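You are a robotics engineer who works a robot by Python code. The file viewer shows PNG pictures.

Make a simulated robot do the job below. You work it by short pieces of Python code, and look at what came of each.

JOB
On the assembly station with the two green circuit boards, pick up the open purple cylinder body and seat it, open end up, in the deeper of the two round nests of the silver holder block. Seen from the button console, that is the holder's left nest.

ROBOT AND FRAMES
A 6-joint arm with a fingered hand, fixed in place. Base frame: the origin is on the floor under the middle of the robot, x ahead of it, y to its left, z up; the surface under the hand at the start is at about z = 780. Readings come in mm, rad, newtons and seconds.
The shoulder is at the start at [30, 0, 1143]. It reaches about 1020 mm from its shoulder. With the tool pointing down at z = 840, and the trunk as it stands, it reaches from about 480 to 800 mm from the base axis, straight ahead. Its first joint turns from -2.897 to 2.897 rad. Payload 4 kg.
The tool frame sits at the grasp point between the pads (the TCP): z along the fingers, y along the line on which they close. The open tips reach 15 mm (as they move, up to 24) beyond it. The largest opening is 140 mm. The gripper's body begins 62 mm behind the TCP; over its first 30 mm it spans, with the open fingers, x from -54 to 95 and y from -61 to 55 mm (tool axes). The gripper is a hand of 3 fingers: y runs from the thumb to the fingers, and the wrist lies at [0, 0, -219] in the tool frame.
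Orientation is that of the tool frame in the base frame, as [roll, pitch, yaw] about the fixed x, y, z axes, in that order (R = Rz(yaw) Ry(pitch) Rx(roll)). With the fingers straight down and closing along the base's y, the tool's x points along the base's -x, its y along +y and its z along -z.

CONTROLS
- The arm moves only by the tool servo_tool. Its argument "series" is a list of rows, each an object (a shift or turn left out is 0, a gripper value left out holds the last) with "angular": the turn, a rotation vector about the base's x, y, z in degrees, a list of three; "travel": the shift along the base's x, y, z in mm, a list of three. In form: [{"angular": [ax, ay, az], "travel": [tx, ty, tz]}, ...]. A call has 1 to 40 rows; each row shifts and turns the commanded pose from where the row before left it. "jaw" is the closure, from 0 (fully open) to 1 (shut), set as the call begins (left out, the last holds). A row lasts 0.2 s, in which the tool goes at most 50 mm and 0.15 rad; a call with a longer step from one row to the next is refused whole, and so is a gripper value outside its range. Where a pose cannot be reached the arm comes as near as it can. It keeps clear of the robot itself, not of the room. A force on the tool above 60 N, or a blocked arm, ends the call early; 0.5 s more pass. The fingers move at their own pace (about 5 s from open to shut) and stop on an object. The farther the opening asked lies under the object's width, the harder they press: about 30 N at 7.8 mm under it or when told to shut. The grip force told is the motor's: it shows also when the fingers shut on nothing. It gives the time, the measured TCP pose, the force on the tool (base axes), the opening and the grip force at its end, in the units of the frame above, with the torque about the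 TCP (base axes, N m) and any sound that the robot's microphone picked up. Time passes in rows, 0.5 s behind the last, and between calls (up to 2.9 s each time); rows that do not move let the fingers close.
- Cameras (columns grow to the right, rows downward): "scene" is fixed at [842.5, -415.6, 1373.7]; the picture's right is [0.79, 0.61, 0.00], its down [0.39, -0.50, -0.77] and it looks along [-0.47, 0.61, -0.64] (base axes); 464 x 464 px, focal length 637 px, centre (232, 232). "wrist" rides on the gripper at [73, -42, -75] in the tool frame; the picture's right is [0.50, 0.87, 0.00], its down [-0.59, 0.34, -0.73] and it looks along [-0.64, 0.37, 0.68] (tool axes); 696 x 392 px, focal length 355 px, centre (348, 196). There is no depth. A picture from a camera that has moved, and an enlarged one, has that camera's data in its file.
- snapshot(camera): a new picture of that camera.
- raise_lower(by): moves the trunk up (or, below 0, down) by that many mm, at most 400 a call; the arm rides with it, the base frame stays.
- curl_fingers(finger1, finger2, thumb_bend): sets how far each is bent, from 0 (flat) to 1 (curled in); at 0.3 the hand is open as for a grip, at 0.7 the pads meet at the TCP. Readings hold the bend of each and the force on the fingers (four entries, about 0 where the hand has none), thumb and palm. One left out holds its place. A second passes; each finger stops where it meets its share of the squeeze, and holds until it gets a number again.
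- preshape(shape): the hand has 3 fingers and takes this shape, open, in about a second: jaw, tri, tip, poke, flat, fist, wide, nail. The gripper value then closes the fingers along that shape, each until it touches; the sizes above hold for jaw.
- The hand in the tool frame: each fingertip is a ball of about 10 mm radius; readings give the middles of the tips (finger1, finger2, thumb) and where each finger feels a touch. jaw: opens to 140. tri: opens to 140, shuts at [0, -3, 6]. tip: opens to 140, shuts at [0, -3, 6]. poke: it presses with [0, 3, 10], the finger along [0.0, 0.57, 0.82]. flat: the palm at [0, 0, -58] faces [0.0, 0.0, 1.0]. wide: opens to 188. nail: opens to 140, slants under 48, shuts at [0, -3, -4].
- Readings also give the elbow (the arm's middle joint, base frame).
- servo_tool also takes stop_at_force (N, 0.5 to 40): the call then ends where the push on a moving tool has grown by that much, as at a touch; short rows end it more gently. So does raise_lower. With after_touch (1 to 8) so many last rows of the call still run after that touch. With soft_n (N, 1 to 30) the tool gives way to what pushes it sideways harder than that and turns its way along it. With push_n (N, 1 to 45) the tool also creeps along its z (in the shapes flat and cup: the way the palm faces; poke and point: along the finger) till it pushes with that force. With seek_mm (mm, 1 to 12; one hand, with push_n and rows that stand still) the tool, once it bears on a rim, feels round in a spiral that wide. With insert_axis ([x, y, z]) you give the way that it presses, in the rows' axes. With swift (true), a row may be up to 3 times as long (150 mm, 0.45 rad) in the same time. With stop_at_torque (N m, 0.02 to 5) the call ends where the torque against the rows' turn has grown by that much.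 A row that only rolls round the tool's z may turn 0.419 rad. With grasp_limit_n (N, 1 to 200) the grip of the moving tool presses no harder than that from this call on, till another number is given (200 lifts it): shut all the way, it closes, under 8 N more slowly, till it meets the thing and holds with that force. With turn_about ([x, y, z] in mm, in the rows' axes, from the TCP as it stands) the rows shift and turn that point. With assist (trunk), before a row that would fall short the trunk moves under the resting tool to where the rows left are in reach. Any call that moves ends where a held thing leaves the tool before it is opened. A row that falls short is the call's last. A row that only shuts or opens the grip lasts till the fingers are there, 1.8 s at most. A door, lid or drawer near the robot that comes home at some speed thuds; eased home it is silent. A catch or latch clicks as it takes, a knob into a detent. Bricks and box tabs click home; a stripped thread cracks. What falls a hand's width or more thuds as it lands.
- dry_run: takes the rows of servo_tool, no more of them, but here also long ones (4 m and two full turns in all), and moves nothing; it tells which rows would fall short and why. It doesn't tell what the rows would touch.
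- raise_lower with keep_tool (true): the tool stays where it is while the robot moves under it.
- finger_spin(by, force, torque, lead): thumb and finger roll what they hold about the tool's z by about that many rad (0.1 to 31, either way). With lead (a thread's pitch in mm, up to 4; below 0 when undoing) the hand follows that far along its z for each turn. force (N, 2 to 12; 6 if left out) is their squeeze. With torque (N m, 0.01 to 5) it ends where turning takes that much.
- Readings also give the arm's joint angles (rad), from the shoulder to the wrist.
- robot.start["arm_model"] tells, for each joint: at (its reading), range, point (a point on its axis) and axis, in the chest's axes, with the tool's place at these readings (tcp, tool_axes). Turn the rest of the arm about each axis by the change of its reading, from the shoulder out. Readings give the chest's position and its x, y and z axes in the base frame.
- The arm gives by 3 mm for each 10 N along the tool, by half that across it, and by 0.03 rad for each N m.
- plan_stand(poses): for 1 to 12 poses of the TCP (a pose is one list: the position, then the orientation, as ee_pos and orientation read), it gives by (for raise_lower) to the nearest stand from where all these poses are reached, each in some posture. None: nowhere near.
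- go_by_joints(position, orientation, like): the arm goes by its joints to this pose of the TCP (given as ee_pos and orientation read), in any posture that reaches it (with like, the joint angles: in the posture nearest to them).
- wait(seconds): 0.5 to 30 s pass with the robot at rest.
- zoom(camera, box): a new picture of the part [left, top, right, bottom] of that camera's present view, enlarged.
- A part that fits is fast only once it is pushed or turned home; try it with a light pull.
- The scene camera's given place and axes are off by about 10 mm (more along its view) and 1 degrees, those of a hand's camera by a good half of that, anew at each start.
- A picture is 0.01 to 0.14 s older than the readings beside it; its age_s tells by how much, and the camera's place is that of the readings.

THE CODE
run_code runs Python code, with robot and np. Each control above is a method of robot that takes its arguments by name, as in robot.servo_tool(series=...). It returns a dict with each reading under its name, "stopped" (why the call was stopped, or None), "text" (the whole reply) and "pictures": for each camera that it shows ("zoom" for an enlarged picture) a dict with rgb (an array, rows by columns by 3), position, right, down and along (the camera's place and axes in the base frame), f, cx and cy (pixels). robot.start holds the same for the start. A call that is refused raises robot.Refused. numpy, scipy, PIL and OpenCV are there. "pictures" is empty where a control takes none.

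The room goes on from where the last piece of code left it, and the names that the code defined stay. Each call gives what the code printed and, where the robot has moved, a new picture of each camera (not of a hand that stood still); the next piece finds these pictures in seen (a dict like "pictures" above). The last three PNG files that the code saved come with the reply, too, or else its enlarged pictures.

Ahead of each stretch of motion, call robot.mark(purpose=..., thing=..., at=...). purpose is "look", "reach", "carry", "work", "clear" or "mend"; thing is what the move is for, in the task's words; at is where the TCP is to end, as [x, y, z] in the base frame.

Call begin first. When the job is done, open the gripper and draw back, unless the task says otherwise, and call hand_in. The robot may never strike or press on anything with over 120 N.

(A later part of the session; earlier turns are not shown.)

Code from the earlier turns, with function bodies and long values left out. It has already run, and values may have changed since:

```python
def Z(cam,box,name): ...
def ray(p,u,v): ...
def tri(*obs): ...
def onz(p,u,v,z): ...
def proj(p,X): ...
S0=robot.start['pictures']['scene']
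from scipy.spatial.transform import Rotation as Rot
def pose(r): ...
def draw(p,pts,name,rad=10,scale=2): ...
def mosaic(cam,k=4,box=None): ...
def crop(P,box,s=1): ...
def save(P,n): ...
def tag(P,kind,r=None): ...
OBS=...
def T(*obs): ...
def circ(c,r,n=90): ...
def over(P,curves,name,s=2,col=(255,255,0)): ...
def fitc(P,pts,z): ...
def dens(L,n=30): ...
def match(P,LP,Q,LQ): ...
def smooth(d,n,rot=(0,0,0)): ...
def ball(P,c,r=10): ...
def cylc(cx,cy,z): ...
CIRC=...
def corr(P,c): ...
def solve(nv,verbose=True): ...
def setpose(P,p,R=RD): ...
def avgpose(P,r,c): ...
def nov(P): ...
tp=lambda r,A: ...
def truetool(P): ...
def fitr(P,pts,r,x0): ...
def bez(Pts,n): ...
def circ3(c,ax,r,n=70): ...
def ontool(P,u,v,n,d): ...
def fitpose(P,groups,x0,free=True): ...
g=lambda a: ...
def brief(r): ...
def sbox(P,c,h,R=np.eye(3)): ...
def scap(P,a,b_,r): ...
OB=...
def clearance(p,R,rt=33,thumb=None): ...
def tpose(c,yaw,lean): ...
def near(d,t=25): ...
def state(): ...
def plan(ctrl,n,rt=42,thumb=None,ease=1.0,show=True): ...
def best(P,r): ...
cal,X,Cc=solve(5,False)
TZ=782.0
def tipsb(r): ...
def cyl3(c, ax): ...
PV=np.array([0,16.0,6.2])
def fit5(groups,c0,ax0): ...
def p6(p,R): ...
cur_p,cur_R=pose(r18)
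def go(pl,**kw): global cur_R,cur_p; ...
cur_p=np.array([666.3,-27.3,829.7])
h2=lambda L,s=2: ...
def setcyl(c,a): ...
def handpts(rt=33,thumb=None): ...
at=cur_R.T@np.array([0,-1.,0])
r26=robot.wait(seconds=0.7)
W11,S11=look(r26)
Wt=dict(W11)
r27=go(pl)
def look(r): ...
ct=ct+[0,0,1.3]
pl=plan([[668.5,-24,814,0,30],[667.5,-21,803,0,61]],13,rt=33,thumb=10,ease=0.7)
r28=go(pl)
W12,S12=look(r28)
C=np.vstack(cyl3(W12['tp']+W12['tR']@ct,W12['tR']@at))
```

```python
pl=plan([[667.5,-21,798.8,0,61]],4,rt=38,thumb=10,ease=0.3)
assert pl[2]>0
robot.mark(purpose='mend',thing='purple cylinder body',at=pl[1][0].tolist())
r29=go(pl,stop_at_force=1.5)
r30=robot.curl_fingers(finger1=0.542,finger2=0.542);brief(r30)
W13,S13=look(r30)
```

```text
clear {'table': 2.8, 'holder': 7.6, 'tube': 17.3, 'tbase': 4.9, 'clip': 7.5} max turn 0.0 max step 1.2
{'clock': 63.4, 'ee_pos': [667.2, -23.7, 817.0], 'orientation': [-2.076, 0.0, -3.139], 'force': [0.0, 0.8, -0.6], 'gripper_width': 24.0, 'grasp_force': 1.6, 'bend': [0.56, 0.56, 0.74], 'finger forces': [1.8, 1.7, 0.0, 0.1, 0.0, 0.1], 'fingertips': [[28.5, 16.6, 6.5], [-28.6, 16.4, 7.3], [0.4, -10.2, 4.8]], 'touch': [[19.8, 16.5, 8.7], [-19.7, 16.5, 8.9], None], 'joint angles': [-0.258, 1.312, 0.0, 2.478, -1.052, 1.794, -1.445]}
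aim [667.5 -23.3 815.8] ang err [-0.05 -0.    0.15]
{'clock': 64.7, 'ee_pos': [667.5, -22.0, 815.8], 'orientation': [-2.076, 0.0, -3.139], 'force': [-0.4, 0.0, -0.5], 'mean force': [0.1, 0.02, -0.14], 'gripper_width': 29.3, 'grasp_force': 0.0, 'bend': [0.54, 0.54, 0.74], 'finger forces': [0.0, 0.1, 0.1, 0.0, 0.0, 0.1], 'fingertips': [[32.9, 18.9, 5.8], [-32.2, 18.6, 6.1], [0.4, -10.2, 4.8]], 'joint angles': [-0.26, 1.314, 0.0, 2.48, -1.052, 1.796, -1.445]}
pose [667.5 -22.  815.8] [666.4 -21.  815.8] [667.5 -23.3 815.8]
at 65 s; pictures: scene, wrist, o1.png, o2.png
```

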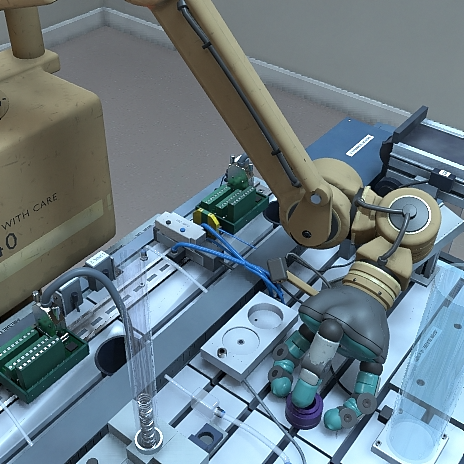

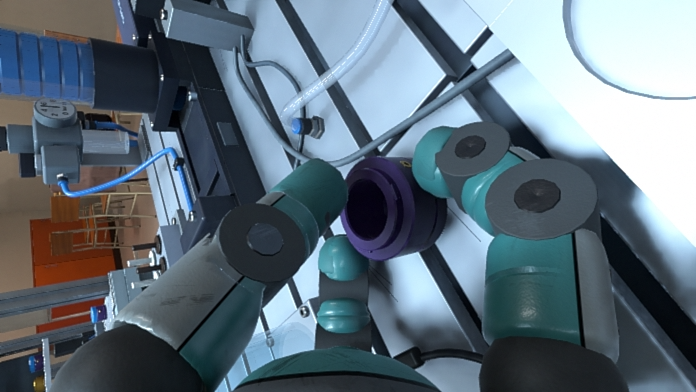

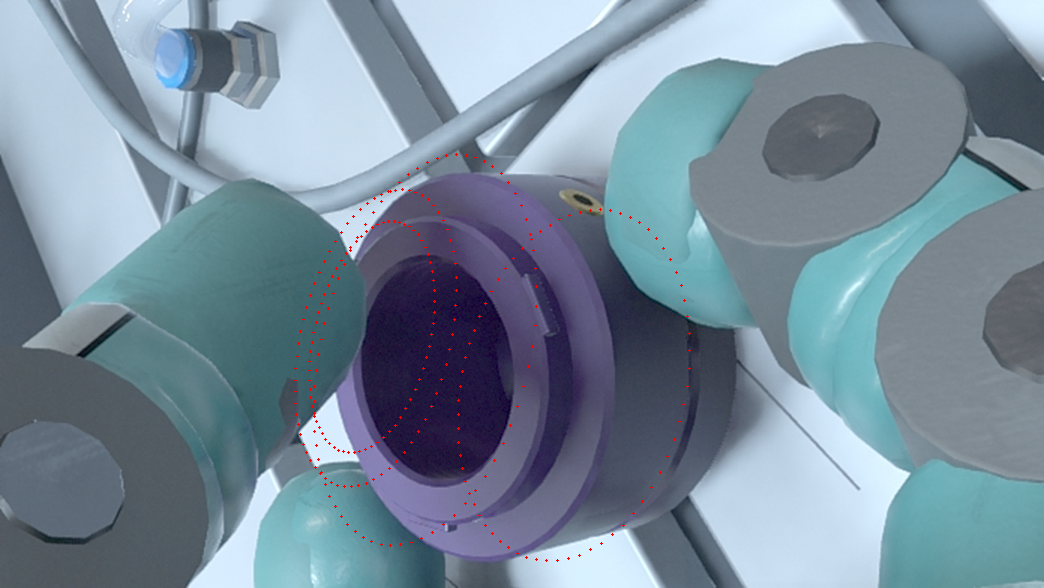

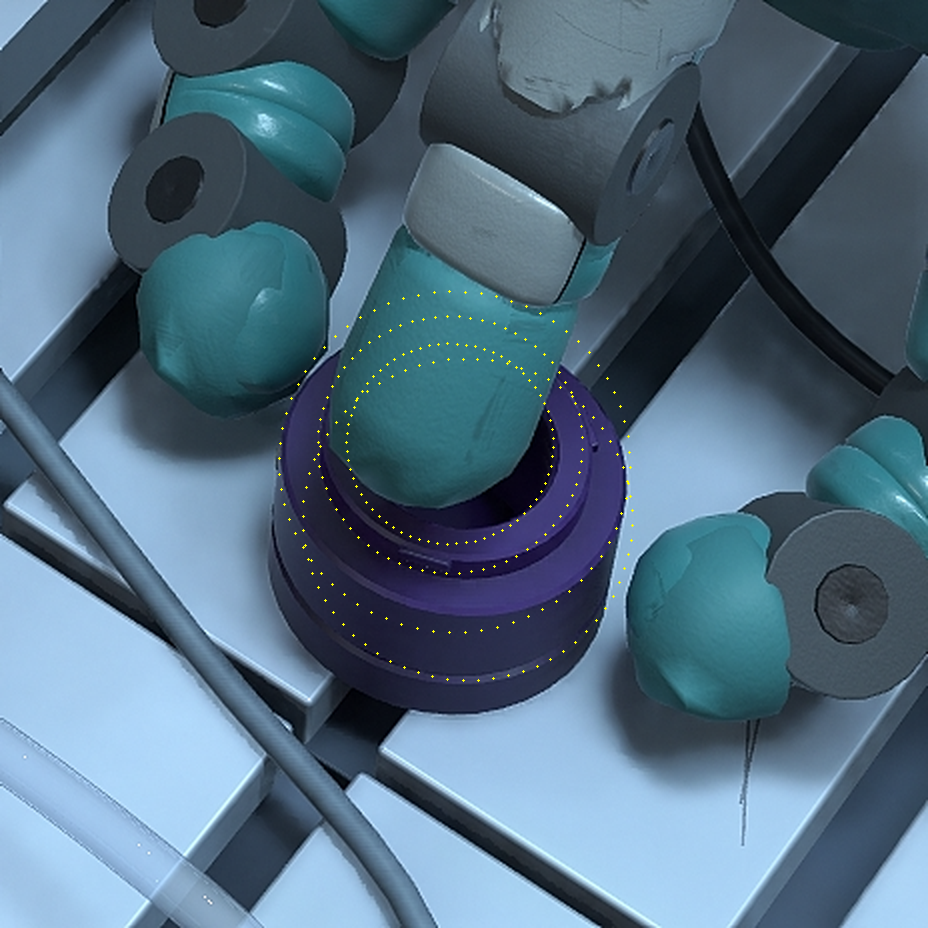

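```python
c,a,e=fit5([(S13,(20,.7),h2([(268,545),(450,713),(330,675),(570,660)])),(S13,(20,19.4),h2([(277,455),(628,480),(450,614)])),(W13,(20,19.4),h2([(475,174),(614,380),(490,560),(337,390)],1.5)),(W13,(20,.7),h2([(736,370),(690,495)],1.5))],[667.5,-19,782],[0,0,1]);print(c,a,e)
cb=np.array([c[0],c[1],TZ]);setcyl(cb,[0,0,1])
pl=plan([[cb[0],cb[1],815,0,45],[cb[0],cb[1],812,0,5],[cb[0],cb[1],797.0,0,5]],15,rt=37.5,thumb=21,ease=0.6)
assert pl[2]>0 and abs(c[2]-TZ)<2
robot.mark(purpose='reach',thing='purple cylinder body',at=pl[1][0].tolist())
r31=robot.curl_fingers(thumb_bend=0.635);brief(r31)
assert r31['fingertips'][2][1]<-17
r32=go(pl);print(tipsb(r32).round(1))
ct=cur_R.T@(cb-cur_p);at=cur_R.T@np.array([0,0,1.])
W14,S14=look(r32)
```

```text
[665.62865824 -22.24781703 781.59355869] [0.02318135 0.00444291 0.9997214 ] [-0.14  0.4   0.93 -0.67  0.75 -0.23 -0.13 -0.98 -0.2   0.49  0.64  0.02  0.64 -0.04 -0.06 -0.01 -0.   -0.  ]
clear {'table': 3.0, 'holder': 7.2, 'tube': 17.6, 'tbase': 5.2, 'clip': 7.7, 'clear': 8.8, 'cable': 4.2, 'cyl': 0.3} max turn 6.4 max step 3.0
{'clock': 66.0, 'ee_pos': [667.5, -22.0, 815.8], 'orientation': [-2.076, 0.0, -3.139], 'force': [-0.2, -0.8, -0.8], 'mean force': [-0.31, 0.17, -0.18], 'gripper_width': 36.6, 'grasp_force': 0.1, 'bend': [0.54, 0.54, 0.68], 'finger forces': [0.0, 0.0, 0.0, 0.0, 0.0, 0.0], 'fingertips': [[32.9, 18.9, 5.8], [-33.6, 19.5, 4.8], [0.5, -19.5, 9.2]], 'joint angles': [-0.26, 1.314, 0.0, 2.48, -1.052, 1.796, -1.445]}
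{'clock': 69.5, 'ee_pos': [666.3, -38.3, 805.4], 'orientation': [-3.053, 0.002, 3.141], 'force': [-0.1, -0.1, -0.3], 'gripper_width': 38.9, 'grasp_force': 0.1, 'bend': [0.54, 0.54, 0.63], 'finger forces': [0.1, 0.1, 0.1, 0.0, 0.0, 0.0], 'fingertips': [[32.9, 18.9, 5.8], [-33.6, 19.5, 4.8], [-0.4, -22.7, 4.8]], 'joint angles': [0.028, 1.045, 0.0, 2.426, -0.089, 1.567, -1.6]}
aim [665.6 -37.6 804.6] ang err [-0.08 -0.11 -0.03]
[[633.4 -20.  797.9]
 [699.9 -19.3 799. ]
 [666.7 -61.3 802.6]]
pose [666.3 -38.3 805.4] [666.1 -37.2 804.3] [665.6 -37.6 804.6]
at 69 s; pictures: scene, wrist, o1.png, o2.png
```

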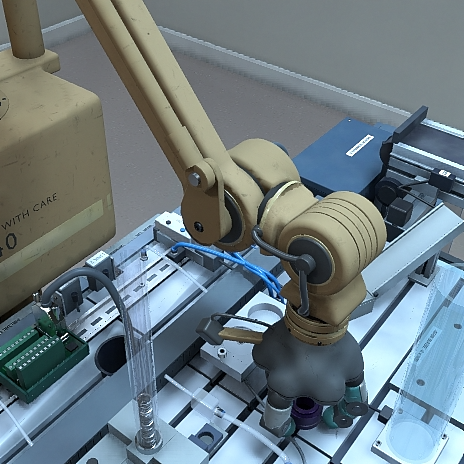

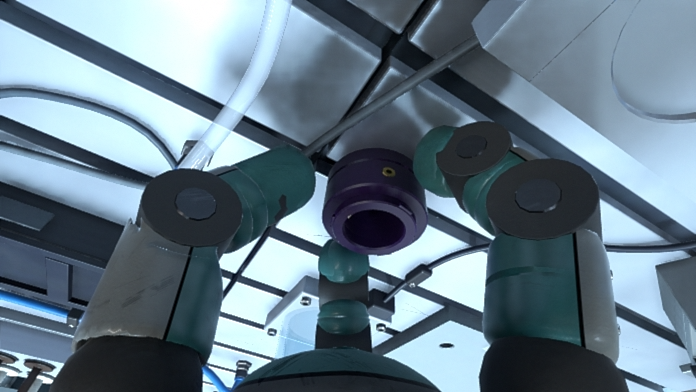

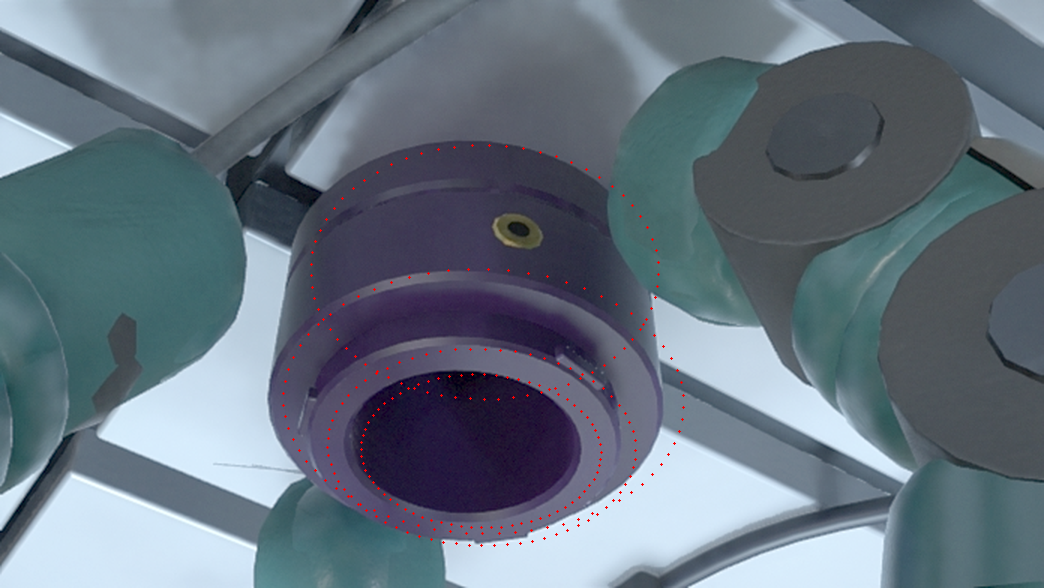

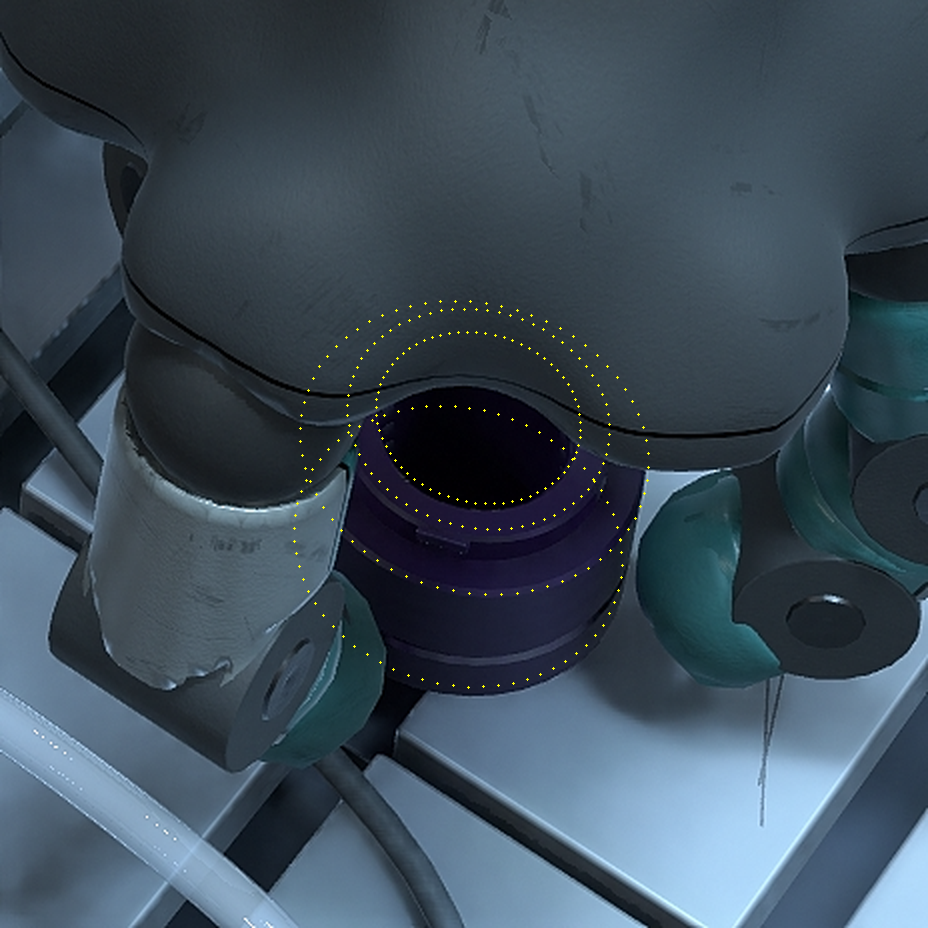

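```python
pl=plan([state()+[0,-2.2,-0.8,0,0]],2,rt=37.5,thumb=22,ease=0)
r33=go(pl)
r34=robot.curl_fingers(finger1=0.595,finger2=0.595);brief(r34)
if min(r34['finger forces'][:2])<3:
    r34=robot.wait(seconds=0.8);brief(r34)
print(tipsb(r34).round(1))
cb=cb+[0.3,-1.6,0];ct=cur_R.T@(cb-cur_p);at=cur_R.T@np.array([0,0,1.])
W14,S14=look(r34)
```

```text
clear {'table': 4.1, 'holder': 9.8, 'tube': 22.4, 'clear': 5.7, 'cable': 4.2, 'cyl': 2.0} max turn 0.0 max step 1.2
{'clock': 70.1, 'ee_pos': [665.2, -39.8, 804.5], 'orientation': [-3.053, 0.002, 3.141], 'force': [-0.7, -0.1, -0.7], 'gripper_width': 38.9, 'grasp_force': 0.1, 'bend': [0.54, 0.54, 0.63], 'finger forces': [0.0, 0.0, 0.0, 0.0, 0.1, 0.1], 'fingertips': [[32.9, 18.9, 5.8], [-33.6, 19.5, 4.8], [-0.4, -22.7, 4.8]], 'joint angles': [0.031, 1.047, 0.0, 2.428, -0.089, 1.567, -1.604]}
aim [665.6 -39.8 803.8] ang err [-0.08 -0.11 -0.03]
{'clock': 71.4, 'ee_pos': [665.2, -39.6, 804.6], 'orientation': [-3.053, 0.002, 3.141], 'force': [0.6, 0.9, -0.3], 'mean force': [0.05, 0.06, 0.01], 'gripper_width': 34.1, 'grasp_force': 0.5, 'bend': [0.56, 0.57, 0.63], 'finger forces': [1.0, 1.2, 0.0, 0.0, 0.1, 0.0], 'fingertips': [[29.2, 16.2, 5.9], [-29.6, 16.8, 6.4], [-0.4, -22.7, 4.8]], 'touch': [[20.0, 16.2, 5.6], [-19.3, 16.0, 7.3], None], 'joint angles': [0.031, 1.047, 0.0, 2.426, -0.089, 1.567, -1.604]}
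{'clock': 72.2, 'ee_pos': [665.2, -39.7, 804.9], 'orientation': [-3.053, 0.002, 3.141], 'force': [0.0, -1.0, 1.2], 'mean force': [0.03, 0.31, 0.91], 'gripper_width': 32.8, 'grasp_force': 2.3, 'bend': [0.57, 0.56, 0.63], 'finger forces': [2.7, 2.4, 0.0, 0.1, 0.0, 0.0], 'fingertips': [[27.9, 15.7, 5.7], [-28.8, 17.6, 6.8], [-0.4, -22.7, 4.8]], 'touch': [[18.8, 15.1, 6.0], [-21.2, 15.4, 7.5], None], 'joint angles': [0.031, 1.047, 0.0, 2.426, -0.087, 1.566, -1.604]}
[[637.3 -24.5 797.8]
 [694.  -22.8 796.6]
 [665.6 -62.7 802.1]]
pose [665.2 -39.7 804.9] [664.6 -39.1 803.9] [665.6 -39.8 803.8]
at 72 s; pictures: scene, wrist, o1.png, o2.png
```

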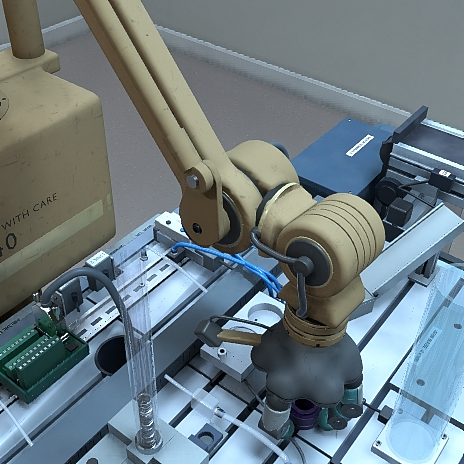

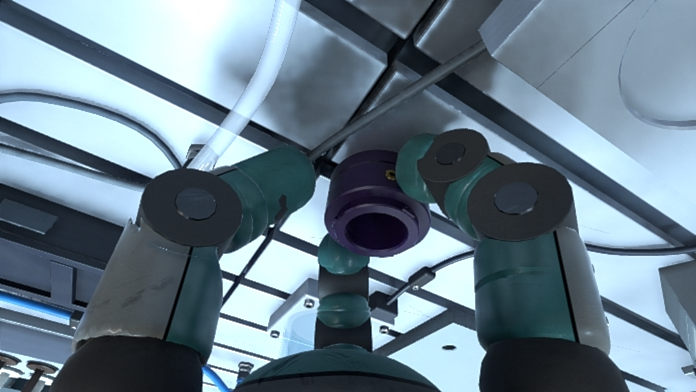

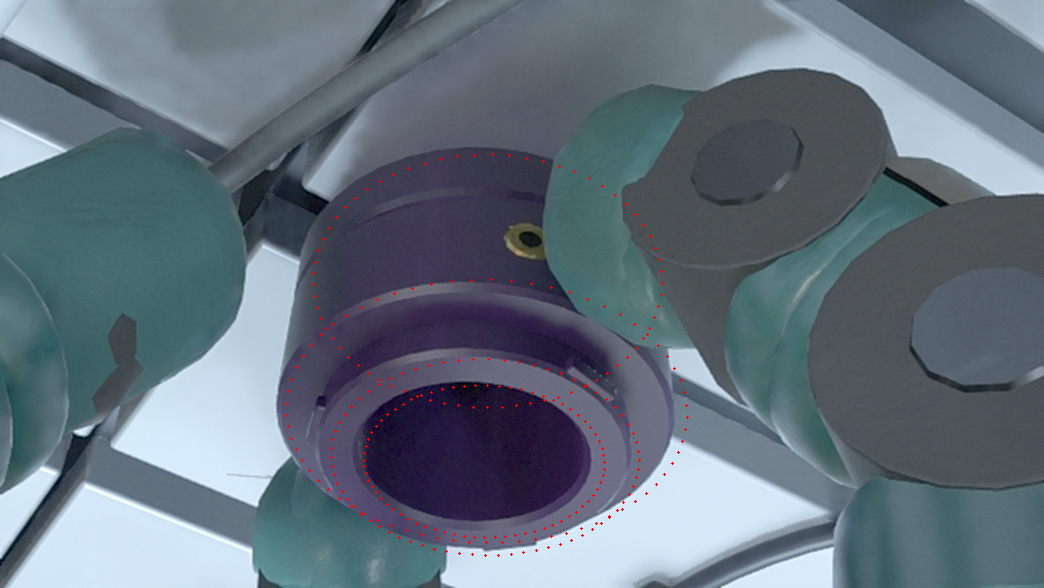

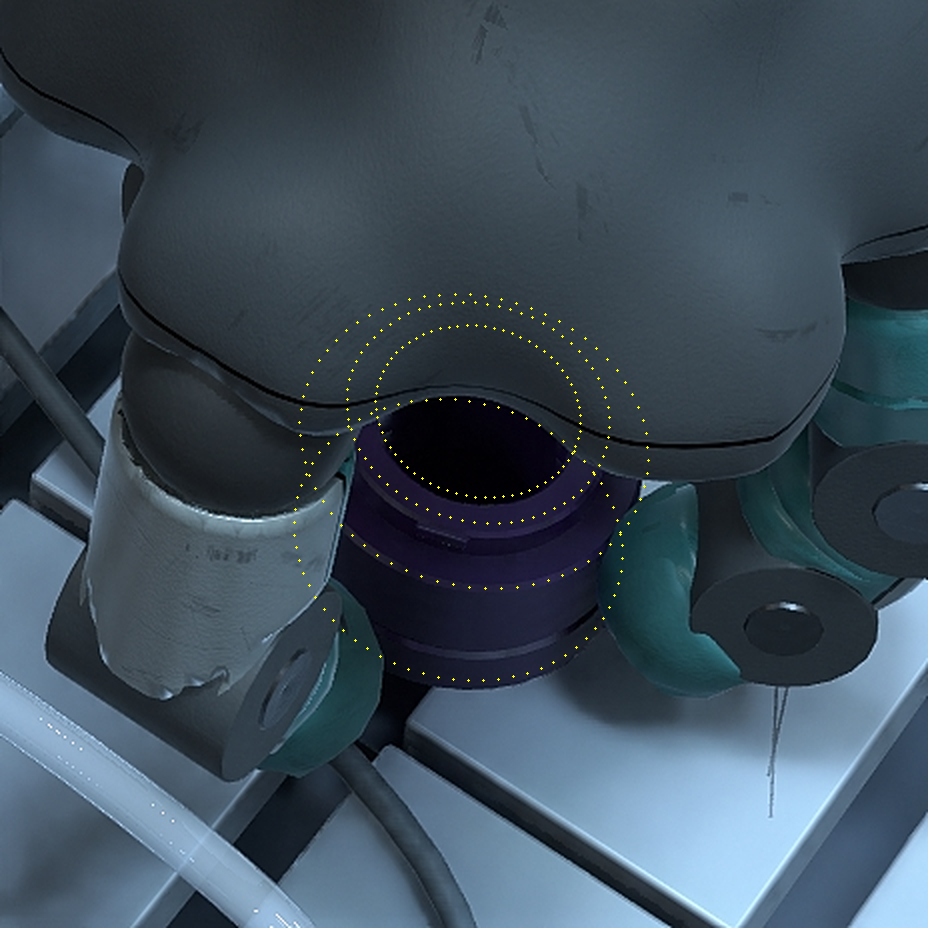

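```python
OB.pop('cyl');nest=Cc['nest'][:3];print(nest)
ct=ct+[0,-1.1,0.6];offb=(cur_R@(ct-PV));print(offb)
robot.mark(purpose='carry',thing='purple cylinder body',at=tpose([nest[0],nest[1],826],0,5)[0].tolist())
pl=plan([state()+[0,2,12,0,0]],4,rt=33,thumb=22,ease=0.7)
r35=go(pl)
assert not r35['stopped'] and min(r35['finger forces'][:2])>1.6
hx,hy=nest[0]-offb[0],nest[1]-offb[1]
pl=plan([[660,-10,845,0,5],[610,30,846,0,5],[hx,hy,836.5,0,5]],14,rt=33,thumb=22)
print([round(float(OB['holder'](np.vstack(cyl3(p+R@ct,R@at))).min()),1) for p,R in [tpose(q[:3],q[3],q[4]) for q in pl[3]]])
assert pl[2]>3
r36=go(pl)
W15,S15=look(r36)
```

```text
[566.65972151  44.05694204 814.74031147]
[  0.3         -0.54810761 -14.7018455 ]
clear {'table': 4.3, 'holder': 12.2, 'clear': 5.7, 'cable': 4.2} max turn 0.0 max step 3.8
{'clock': 73.2, 'ee_pos': [666.6, -37.3, 816.3], 'orientation': [-3.053, 0.0, 3.141], 'force': [0.6, 0.0, -0.6], 'gripper_width': 32.3, 'grasp_force': 2.7, 'bend': [0.58, 0.56, 0.63], 'finger forces': [2.3, 2.2, 0.0, 0.1, 0.1, 0.0], 'fingertips': [[27.9, 15.7, 5.7], [-29.6, 17.5, 7.1], [-0.4, -22.7, 4.8]], 'touch': [[19.7, 15.3, 5.8], [-20.6, 15.6, 6.5], None], 'joint angles': [0.028, 1.025, 0.0, 2.407, -0.089, 1.567, -1.6]}
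aim [665.6 -37.8 815.8] ang err [-0.08  0.   -0.03]
clear {'table': 16.3, 'holder': 12.2, 'duct': 13.6, 'hose': 20.4, 'clear': 13.9, 'cable': 15.5} max turn 0.0 max step 15.2
[49.9, 49.7, 48.8, 47.0, 42.5, 35.9, 27.6, 18.7, 12.5, 12.4, 11.6, 10.3, 8.9, 7.8, 7.4]
{'clock': 76.3, 'ee_pos': [565.8, 29.6, 845.0], 'orientation': [-3.053, 0.002, 3.141], 'force': [-0.2, 0.3, 0.5], 'gripper_width': 32.3, 'grasp_force': 2.2, 'bend': [0.58, 0.56, 0.63], 'finger forces': [2.2, 2.2, 0.1, 0.0, 0.0, 0.0], 'fingertips': [[27.9, 15.7, 5.7], [-29.6, 17.5, 7.1], [-0.4, -22.7, 4.8]], 'touch': [[18.8, 15.1, 5.9], [-21.4, 15.9, 7.0], None], 'joint angles': [-0.091, 0.798, 0.0, 2.587, -0.089, 1.578, -1.482]}
aim [566.4  29.2 844.1] ang err [-0.08 -0.11 -0.03]
pose [565.8  29.6 845. ] [566.3  28.7 844.8] [566.4  29.2 844.1]
at 76 s; pictures: scene, wrist, o1.png, o2.png
```

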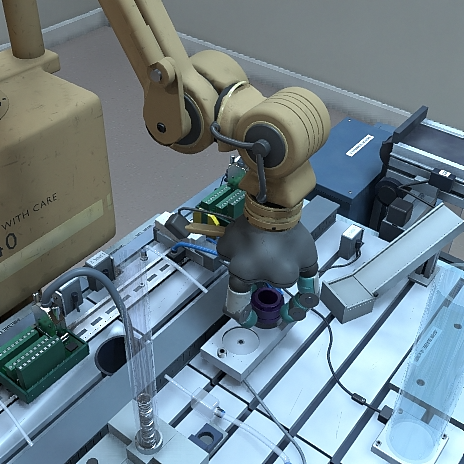

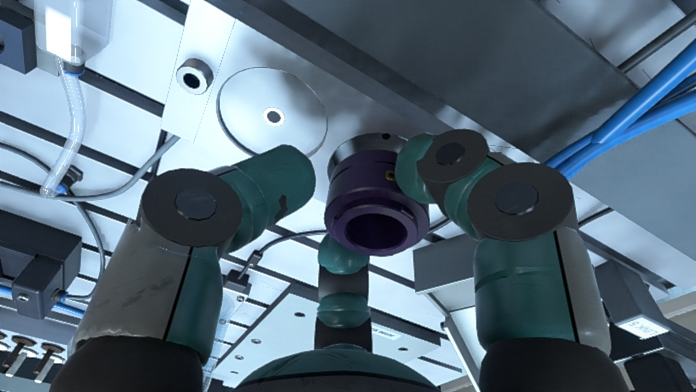

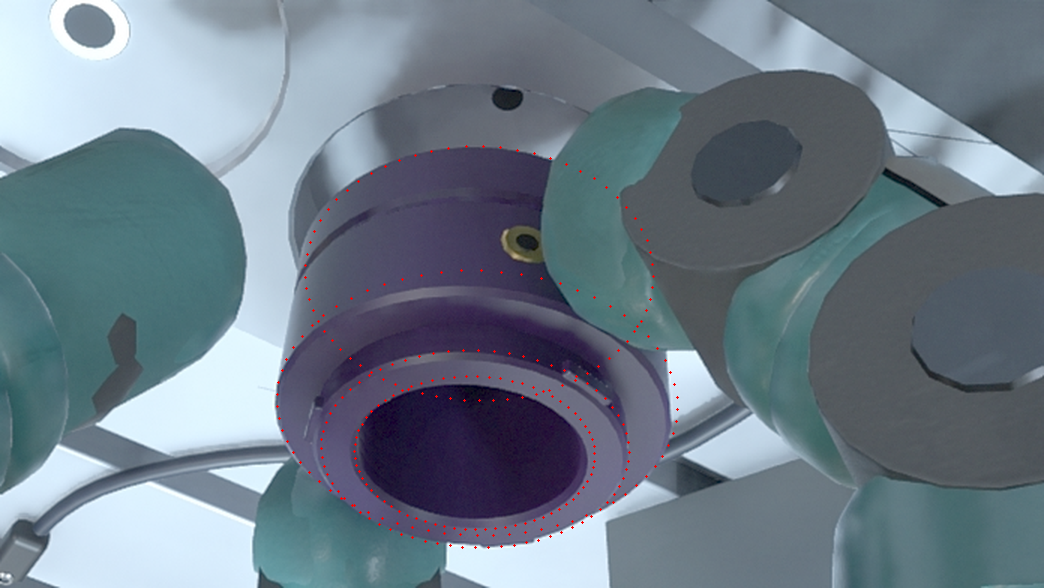

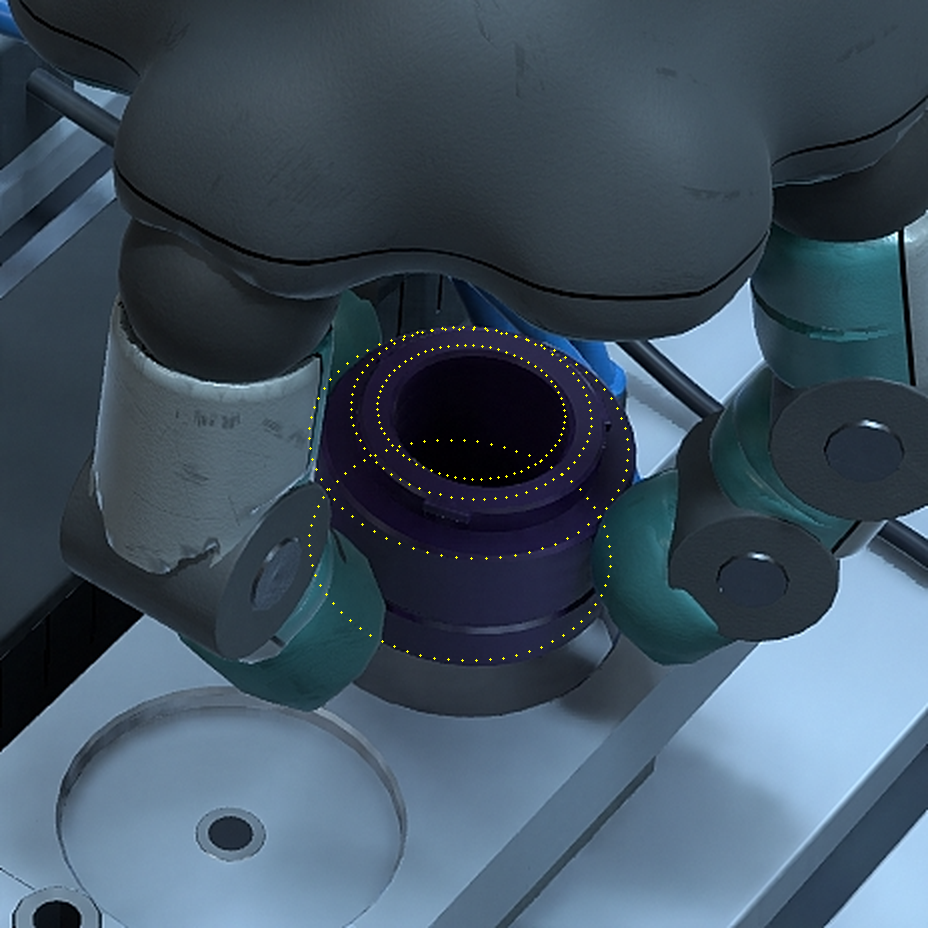

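```python
W16=tag(mosaic('wrist',4,[140,40,460,280]),'w',r36);best(W16,r36);W16['rgb']=g(W16['rgb'])
S16=tag(Z('scene',[229,268,307,346],'o2'),'s');S16['rgb']=g(S16['rgb'])
for P in (W15,W16): P['view']=5
OBS['sh'].append((W15,89.5/1.5,25.5/1.5));OBS['nh'].append((W15,507.5/1.5,97/1.5))
CIRC['nest'][1].append((W15,h2([(289,215),(345,122),(460,84)],1.5)))
CIRC['nest'][1].append((S15,h2([(470,716),(380,700),(570,692)])))
cal,X,Cc=solve(6,False);print(truetool(W15))
G=[(S15,(20,.6),h2([(470,665),(390,647),(580,628)])),(S15,(20,19.4),h2([(636,460),(480,561),(318,445)])),(S15,(11.7,24.7),h2([(388,412),(578,424),(482,350),(482,487)])),
(W15,(20,.6),h2([(475,149),(350,186),(545,158)],1.5)),(W15,(20,19.4),h2([(276,405),(671,412),(470,285)],1.5)),(W15,(11.7,24.7),h2([(350,450),(588,456),(468,383),(468,527)],1.5))]
c,a,e=fit5(G,[566.7,44,822],[0,0,1]);print(c,a,e)
print('offset',c-Cc['nest'][:3])
cs=cyl3(c,a)+[circ(Cc['nest'][:3],Cc['nest'][3])]
over(W16,cs+[np.array(list(X.values()))],'o1',1,(255,0,0));over(S16,cs,'o2',2)
```

```text
pose [565.8  29.6 845. ] [566.3  28.7 844.8] [566.4  29.2 844.1]
[[  6.26  -9.62   8.93  -0.24   1.25  -0.8 ]
 [  1.06  -3.79 -13.32  -0.09   0.36  -0.14]
 [ -0.2    0.     0.36   0.    -0.04   0.04]
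 [  0.04  -0.33   0.07   0.06   0.01  -0.  ]
 [ -0.37   0.13  -0.08   0.02   0.04  -0.02]
 [  0.22  -0.09  -0.72  -0.03  -0.03  -0.04]
 [  0.16  -0.15   0.02   0.     0.01   0.02]
 [  0.13   0.08   0.01  -0.02   0.02   0.  ]] [2.7  1.84 1.79 0.13 0.23 0.13 0.47 0.46 0.57 0.11 0.14 0.15] 41.932495484386635
{'bore': array([657.3 , -19.92, 806.84,  11.73]), 'nest': array([566.65,  43.99, 814.79,  21.68]), 'flip': array([629.03,   8.72, 806.85,  19.14])} [0.36 0.34 0.58 0.08 0.38 0.39 0.56 0.08 0.36 0.33 0.57 0.11]
[566.13761375  29.31679957 844.67339028]
[566.34005976  44.20219239 822.09631321] [0.05433678 0.01087832 0.99846341] [-0.02  0.09 -0.45  0.03 -0.44  0.11  0.06  0.39 -0.3   0.27 -0.14 -0.26 -0.06 -0.06 -0.18 -0.17  0.1  -0.02  0.42 -0.13 -0.01  0.    0.   -0.   -0.01]
offset [-0.31326464  0.21693141  7.30798693]
at 76 s; pictures: o1.png, o2.png
```

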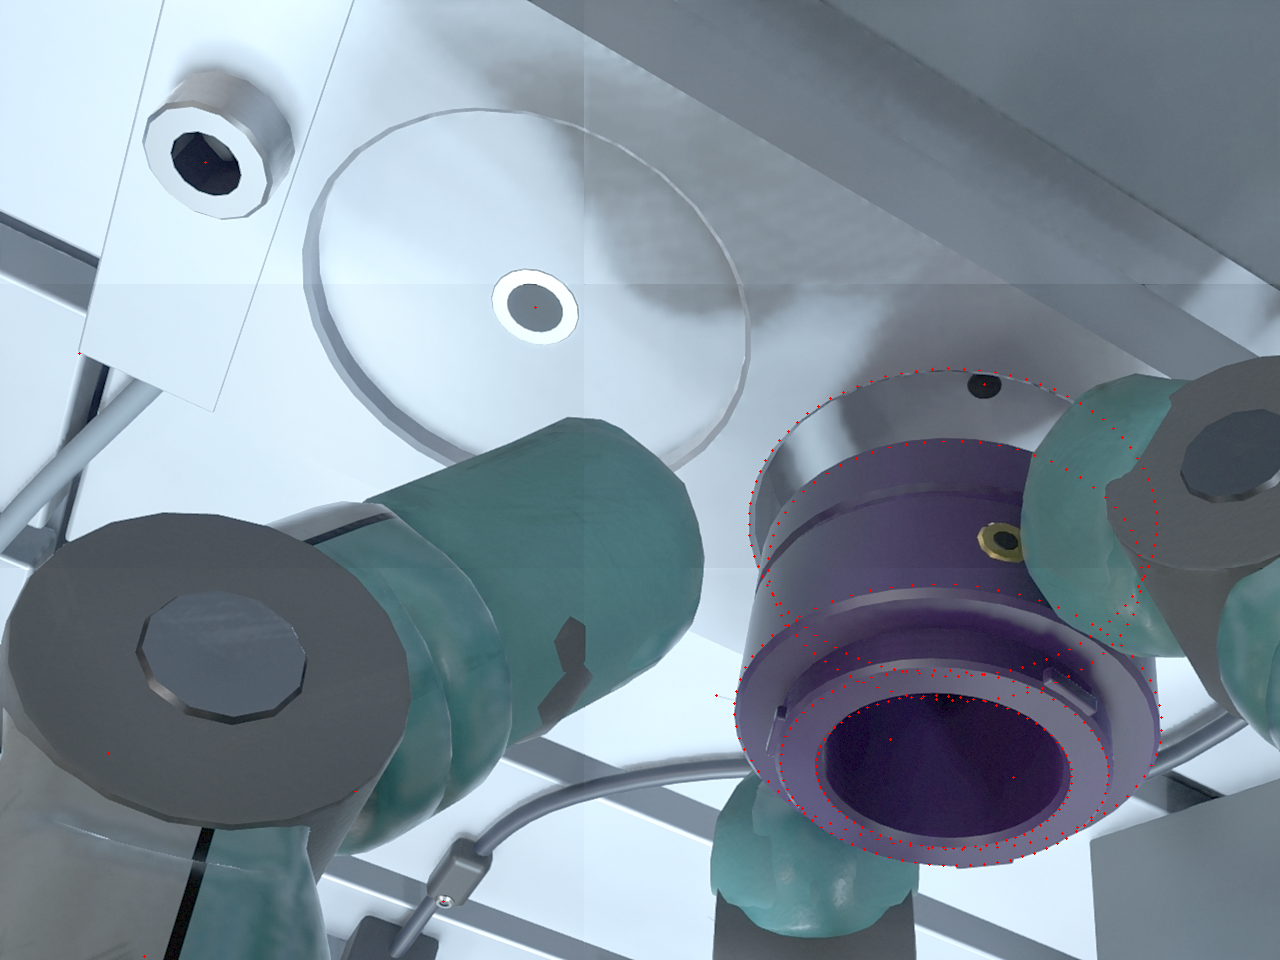

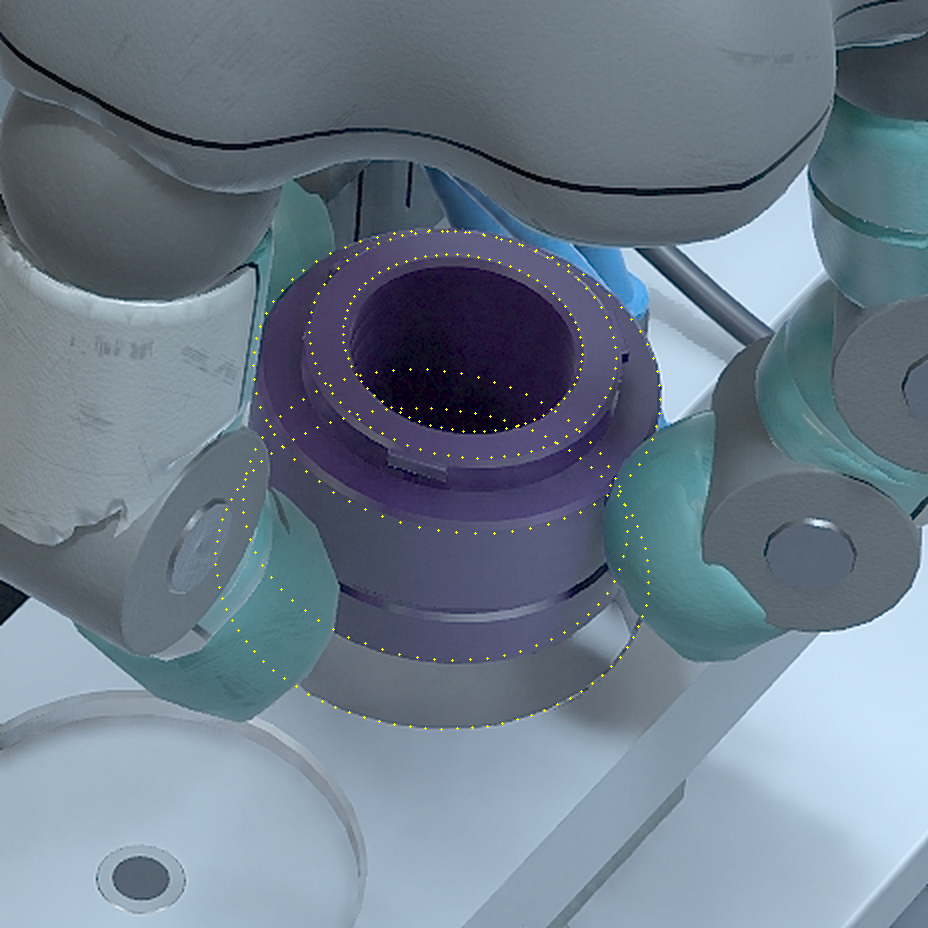

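```python
ct=W15['tR'].T@(c-truetool(W15));at=W15['tR'].T@a
Rc=Rot.from_euler('y',-2.0,degrees=True).as_matrix()
R_end=Rc@cur_R;p_end=cur_p+cur_R@ct+np.array([0.2,-0.2,-11.4])-R_end@ct
print(near(clearance(p_end+[0,0,.5],R_end,38,22),12))
t=np.diff([0,.2,.42,.6,.74,.86,.95,1])
rows=[{'travel':((p_end-cur_p)*k).tolist(),'angular':[0,-2.0*k,0]} for k in t]
robot.mark(purpose='carry',thing='purple cylinder body',at=p_end.tolist())
r37=go((rows,(p_end,R_end)),stop_at_force=2)
W17,S17=look(r37);print(W17['tp']+W17['tR']@ct,tipsb(r37).round(1))
S16=tag(Z('scene',[229,272,307,350],'o2'),'s');S16['rgb']=g(S16['rgb']);over(S16,[],'o2',2)
```

```text
{'holder': 1.0, 'duct': 0.8}
{'clock': 77.9, 'ee_pos': [566.7, 30.0, 832.9], 'orientation': [-3.055, 0.031, -3.14], 'force': [-0.5, 0.5, 0.3], 'gripper_width': 32.3, 'grasp_force': 2.3, 'bend': [0.58, 0.56, 0.63], 'finger forces': [2.5, 2.5, 0.0, 0.1, 0.1, 0.1], 'fingertips': [[27.9, 15.7, 5.7], [-29.6, 17.5, 7.1], [-0.4, -22.7, 4.8]], 'touch': [[18.7, 14.3, 7.5], [-20.7, 15.5, 7.5], None], 'joint angles': [-0.093, 0.817, 0.0, 2.627, -0.089, 1.546, -1.477]}
aim [565.8  29.  832.7] ang err [0.04 0.22 0.09]
pose [566.7  30.  832.9] [564.6  30.8 831.8] [565.8  29.  832.7]
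[566.55350025  44.86184339 809.91456628] [[539.   45.1 825. ]
 [596.5  46.9 825.2]
 [567.2   7.  830.1]]
at 78 s; pictures: scene, wrist, o1.png, o2.png
```

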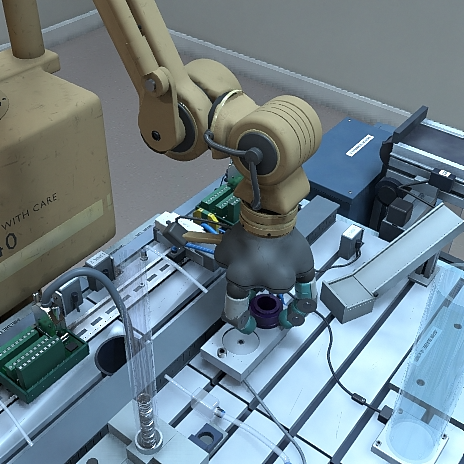

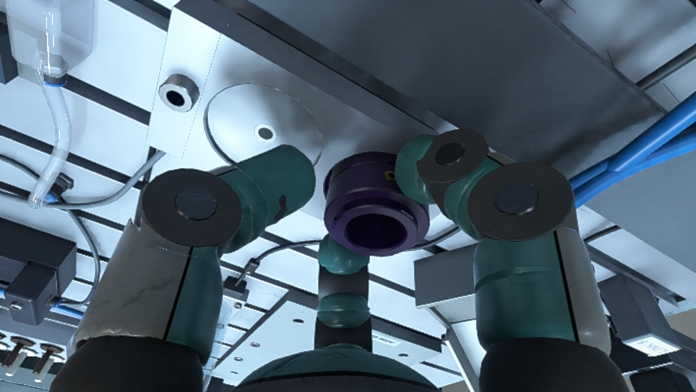

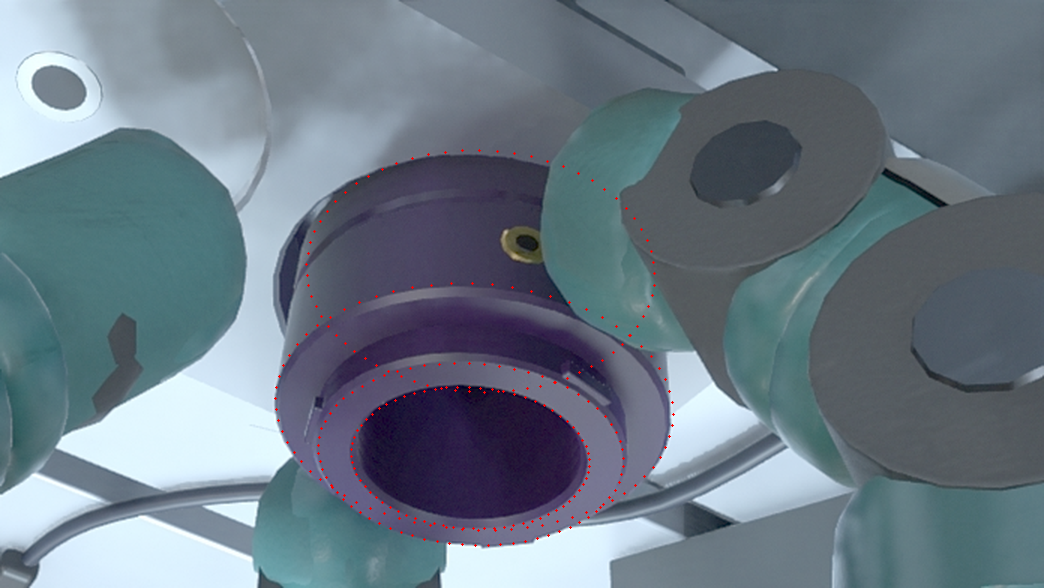

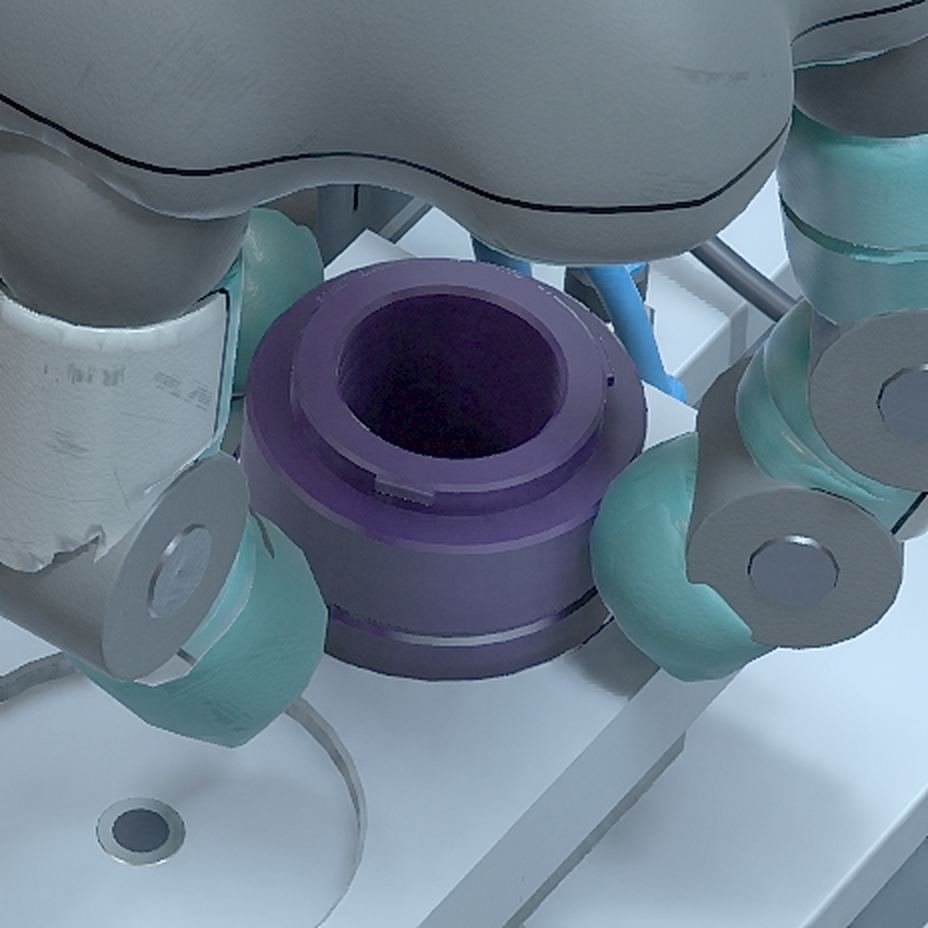

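```python
robot.mark(purpose='clear',thing='purple cylinder body',at=cur_p.tolist())
r38=robot.curl_fingers(finger1=0.545,finger2=0.545);brief(r38)
ct=cur_R.T@(np.array([566.65,44,802.4])-cur_p);at=cur_R.T@np.array([0,0,1.])
W18,S18=look(r38)
```

```text
{'clock': 79.2, 'ee_pos': [566.3, 29.6, 833.0], 'orientation': [-3.055, 0.031, -3.14], 'force': [-0.5, 0.1, 1.1], 'mean force': [0.22, -0.21, 0.38], 'gripper_width': 37.0, 'grasp_force': 1.0, 'bend': [0.55, 0.55, 0.63], 'finger forces': [0.7, 0.2, 0.1, 0.1, 0.1, 0.0], 'fingertips': [[32.4, 18.3, 5.5], [-29.6, 17.5, 7.1], [-0.4, -22.7, 4.8]], 'touch': [[25.6, 22.3, 17.3], None, None], 'joint angles': [-0.091, 0.815, 0.0, 2.628, -0.089, 1.546, -1.478]}
pose [566.3  29.6 833. ] [564.2  30.3 831.8] [565.8  29.  832.7]
at 79 s; pictures: scene, wrist, o1.png, o2.png
```

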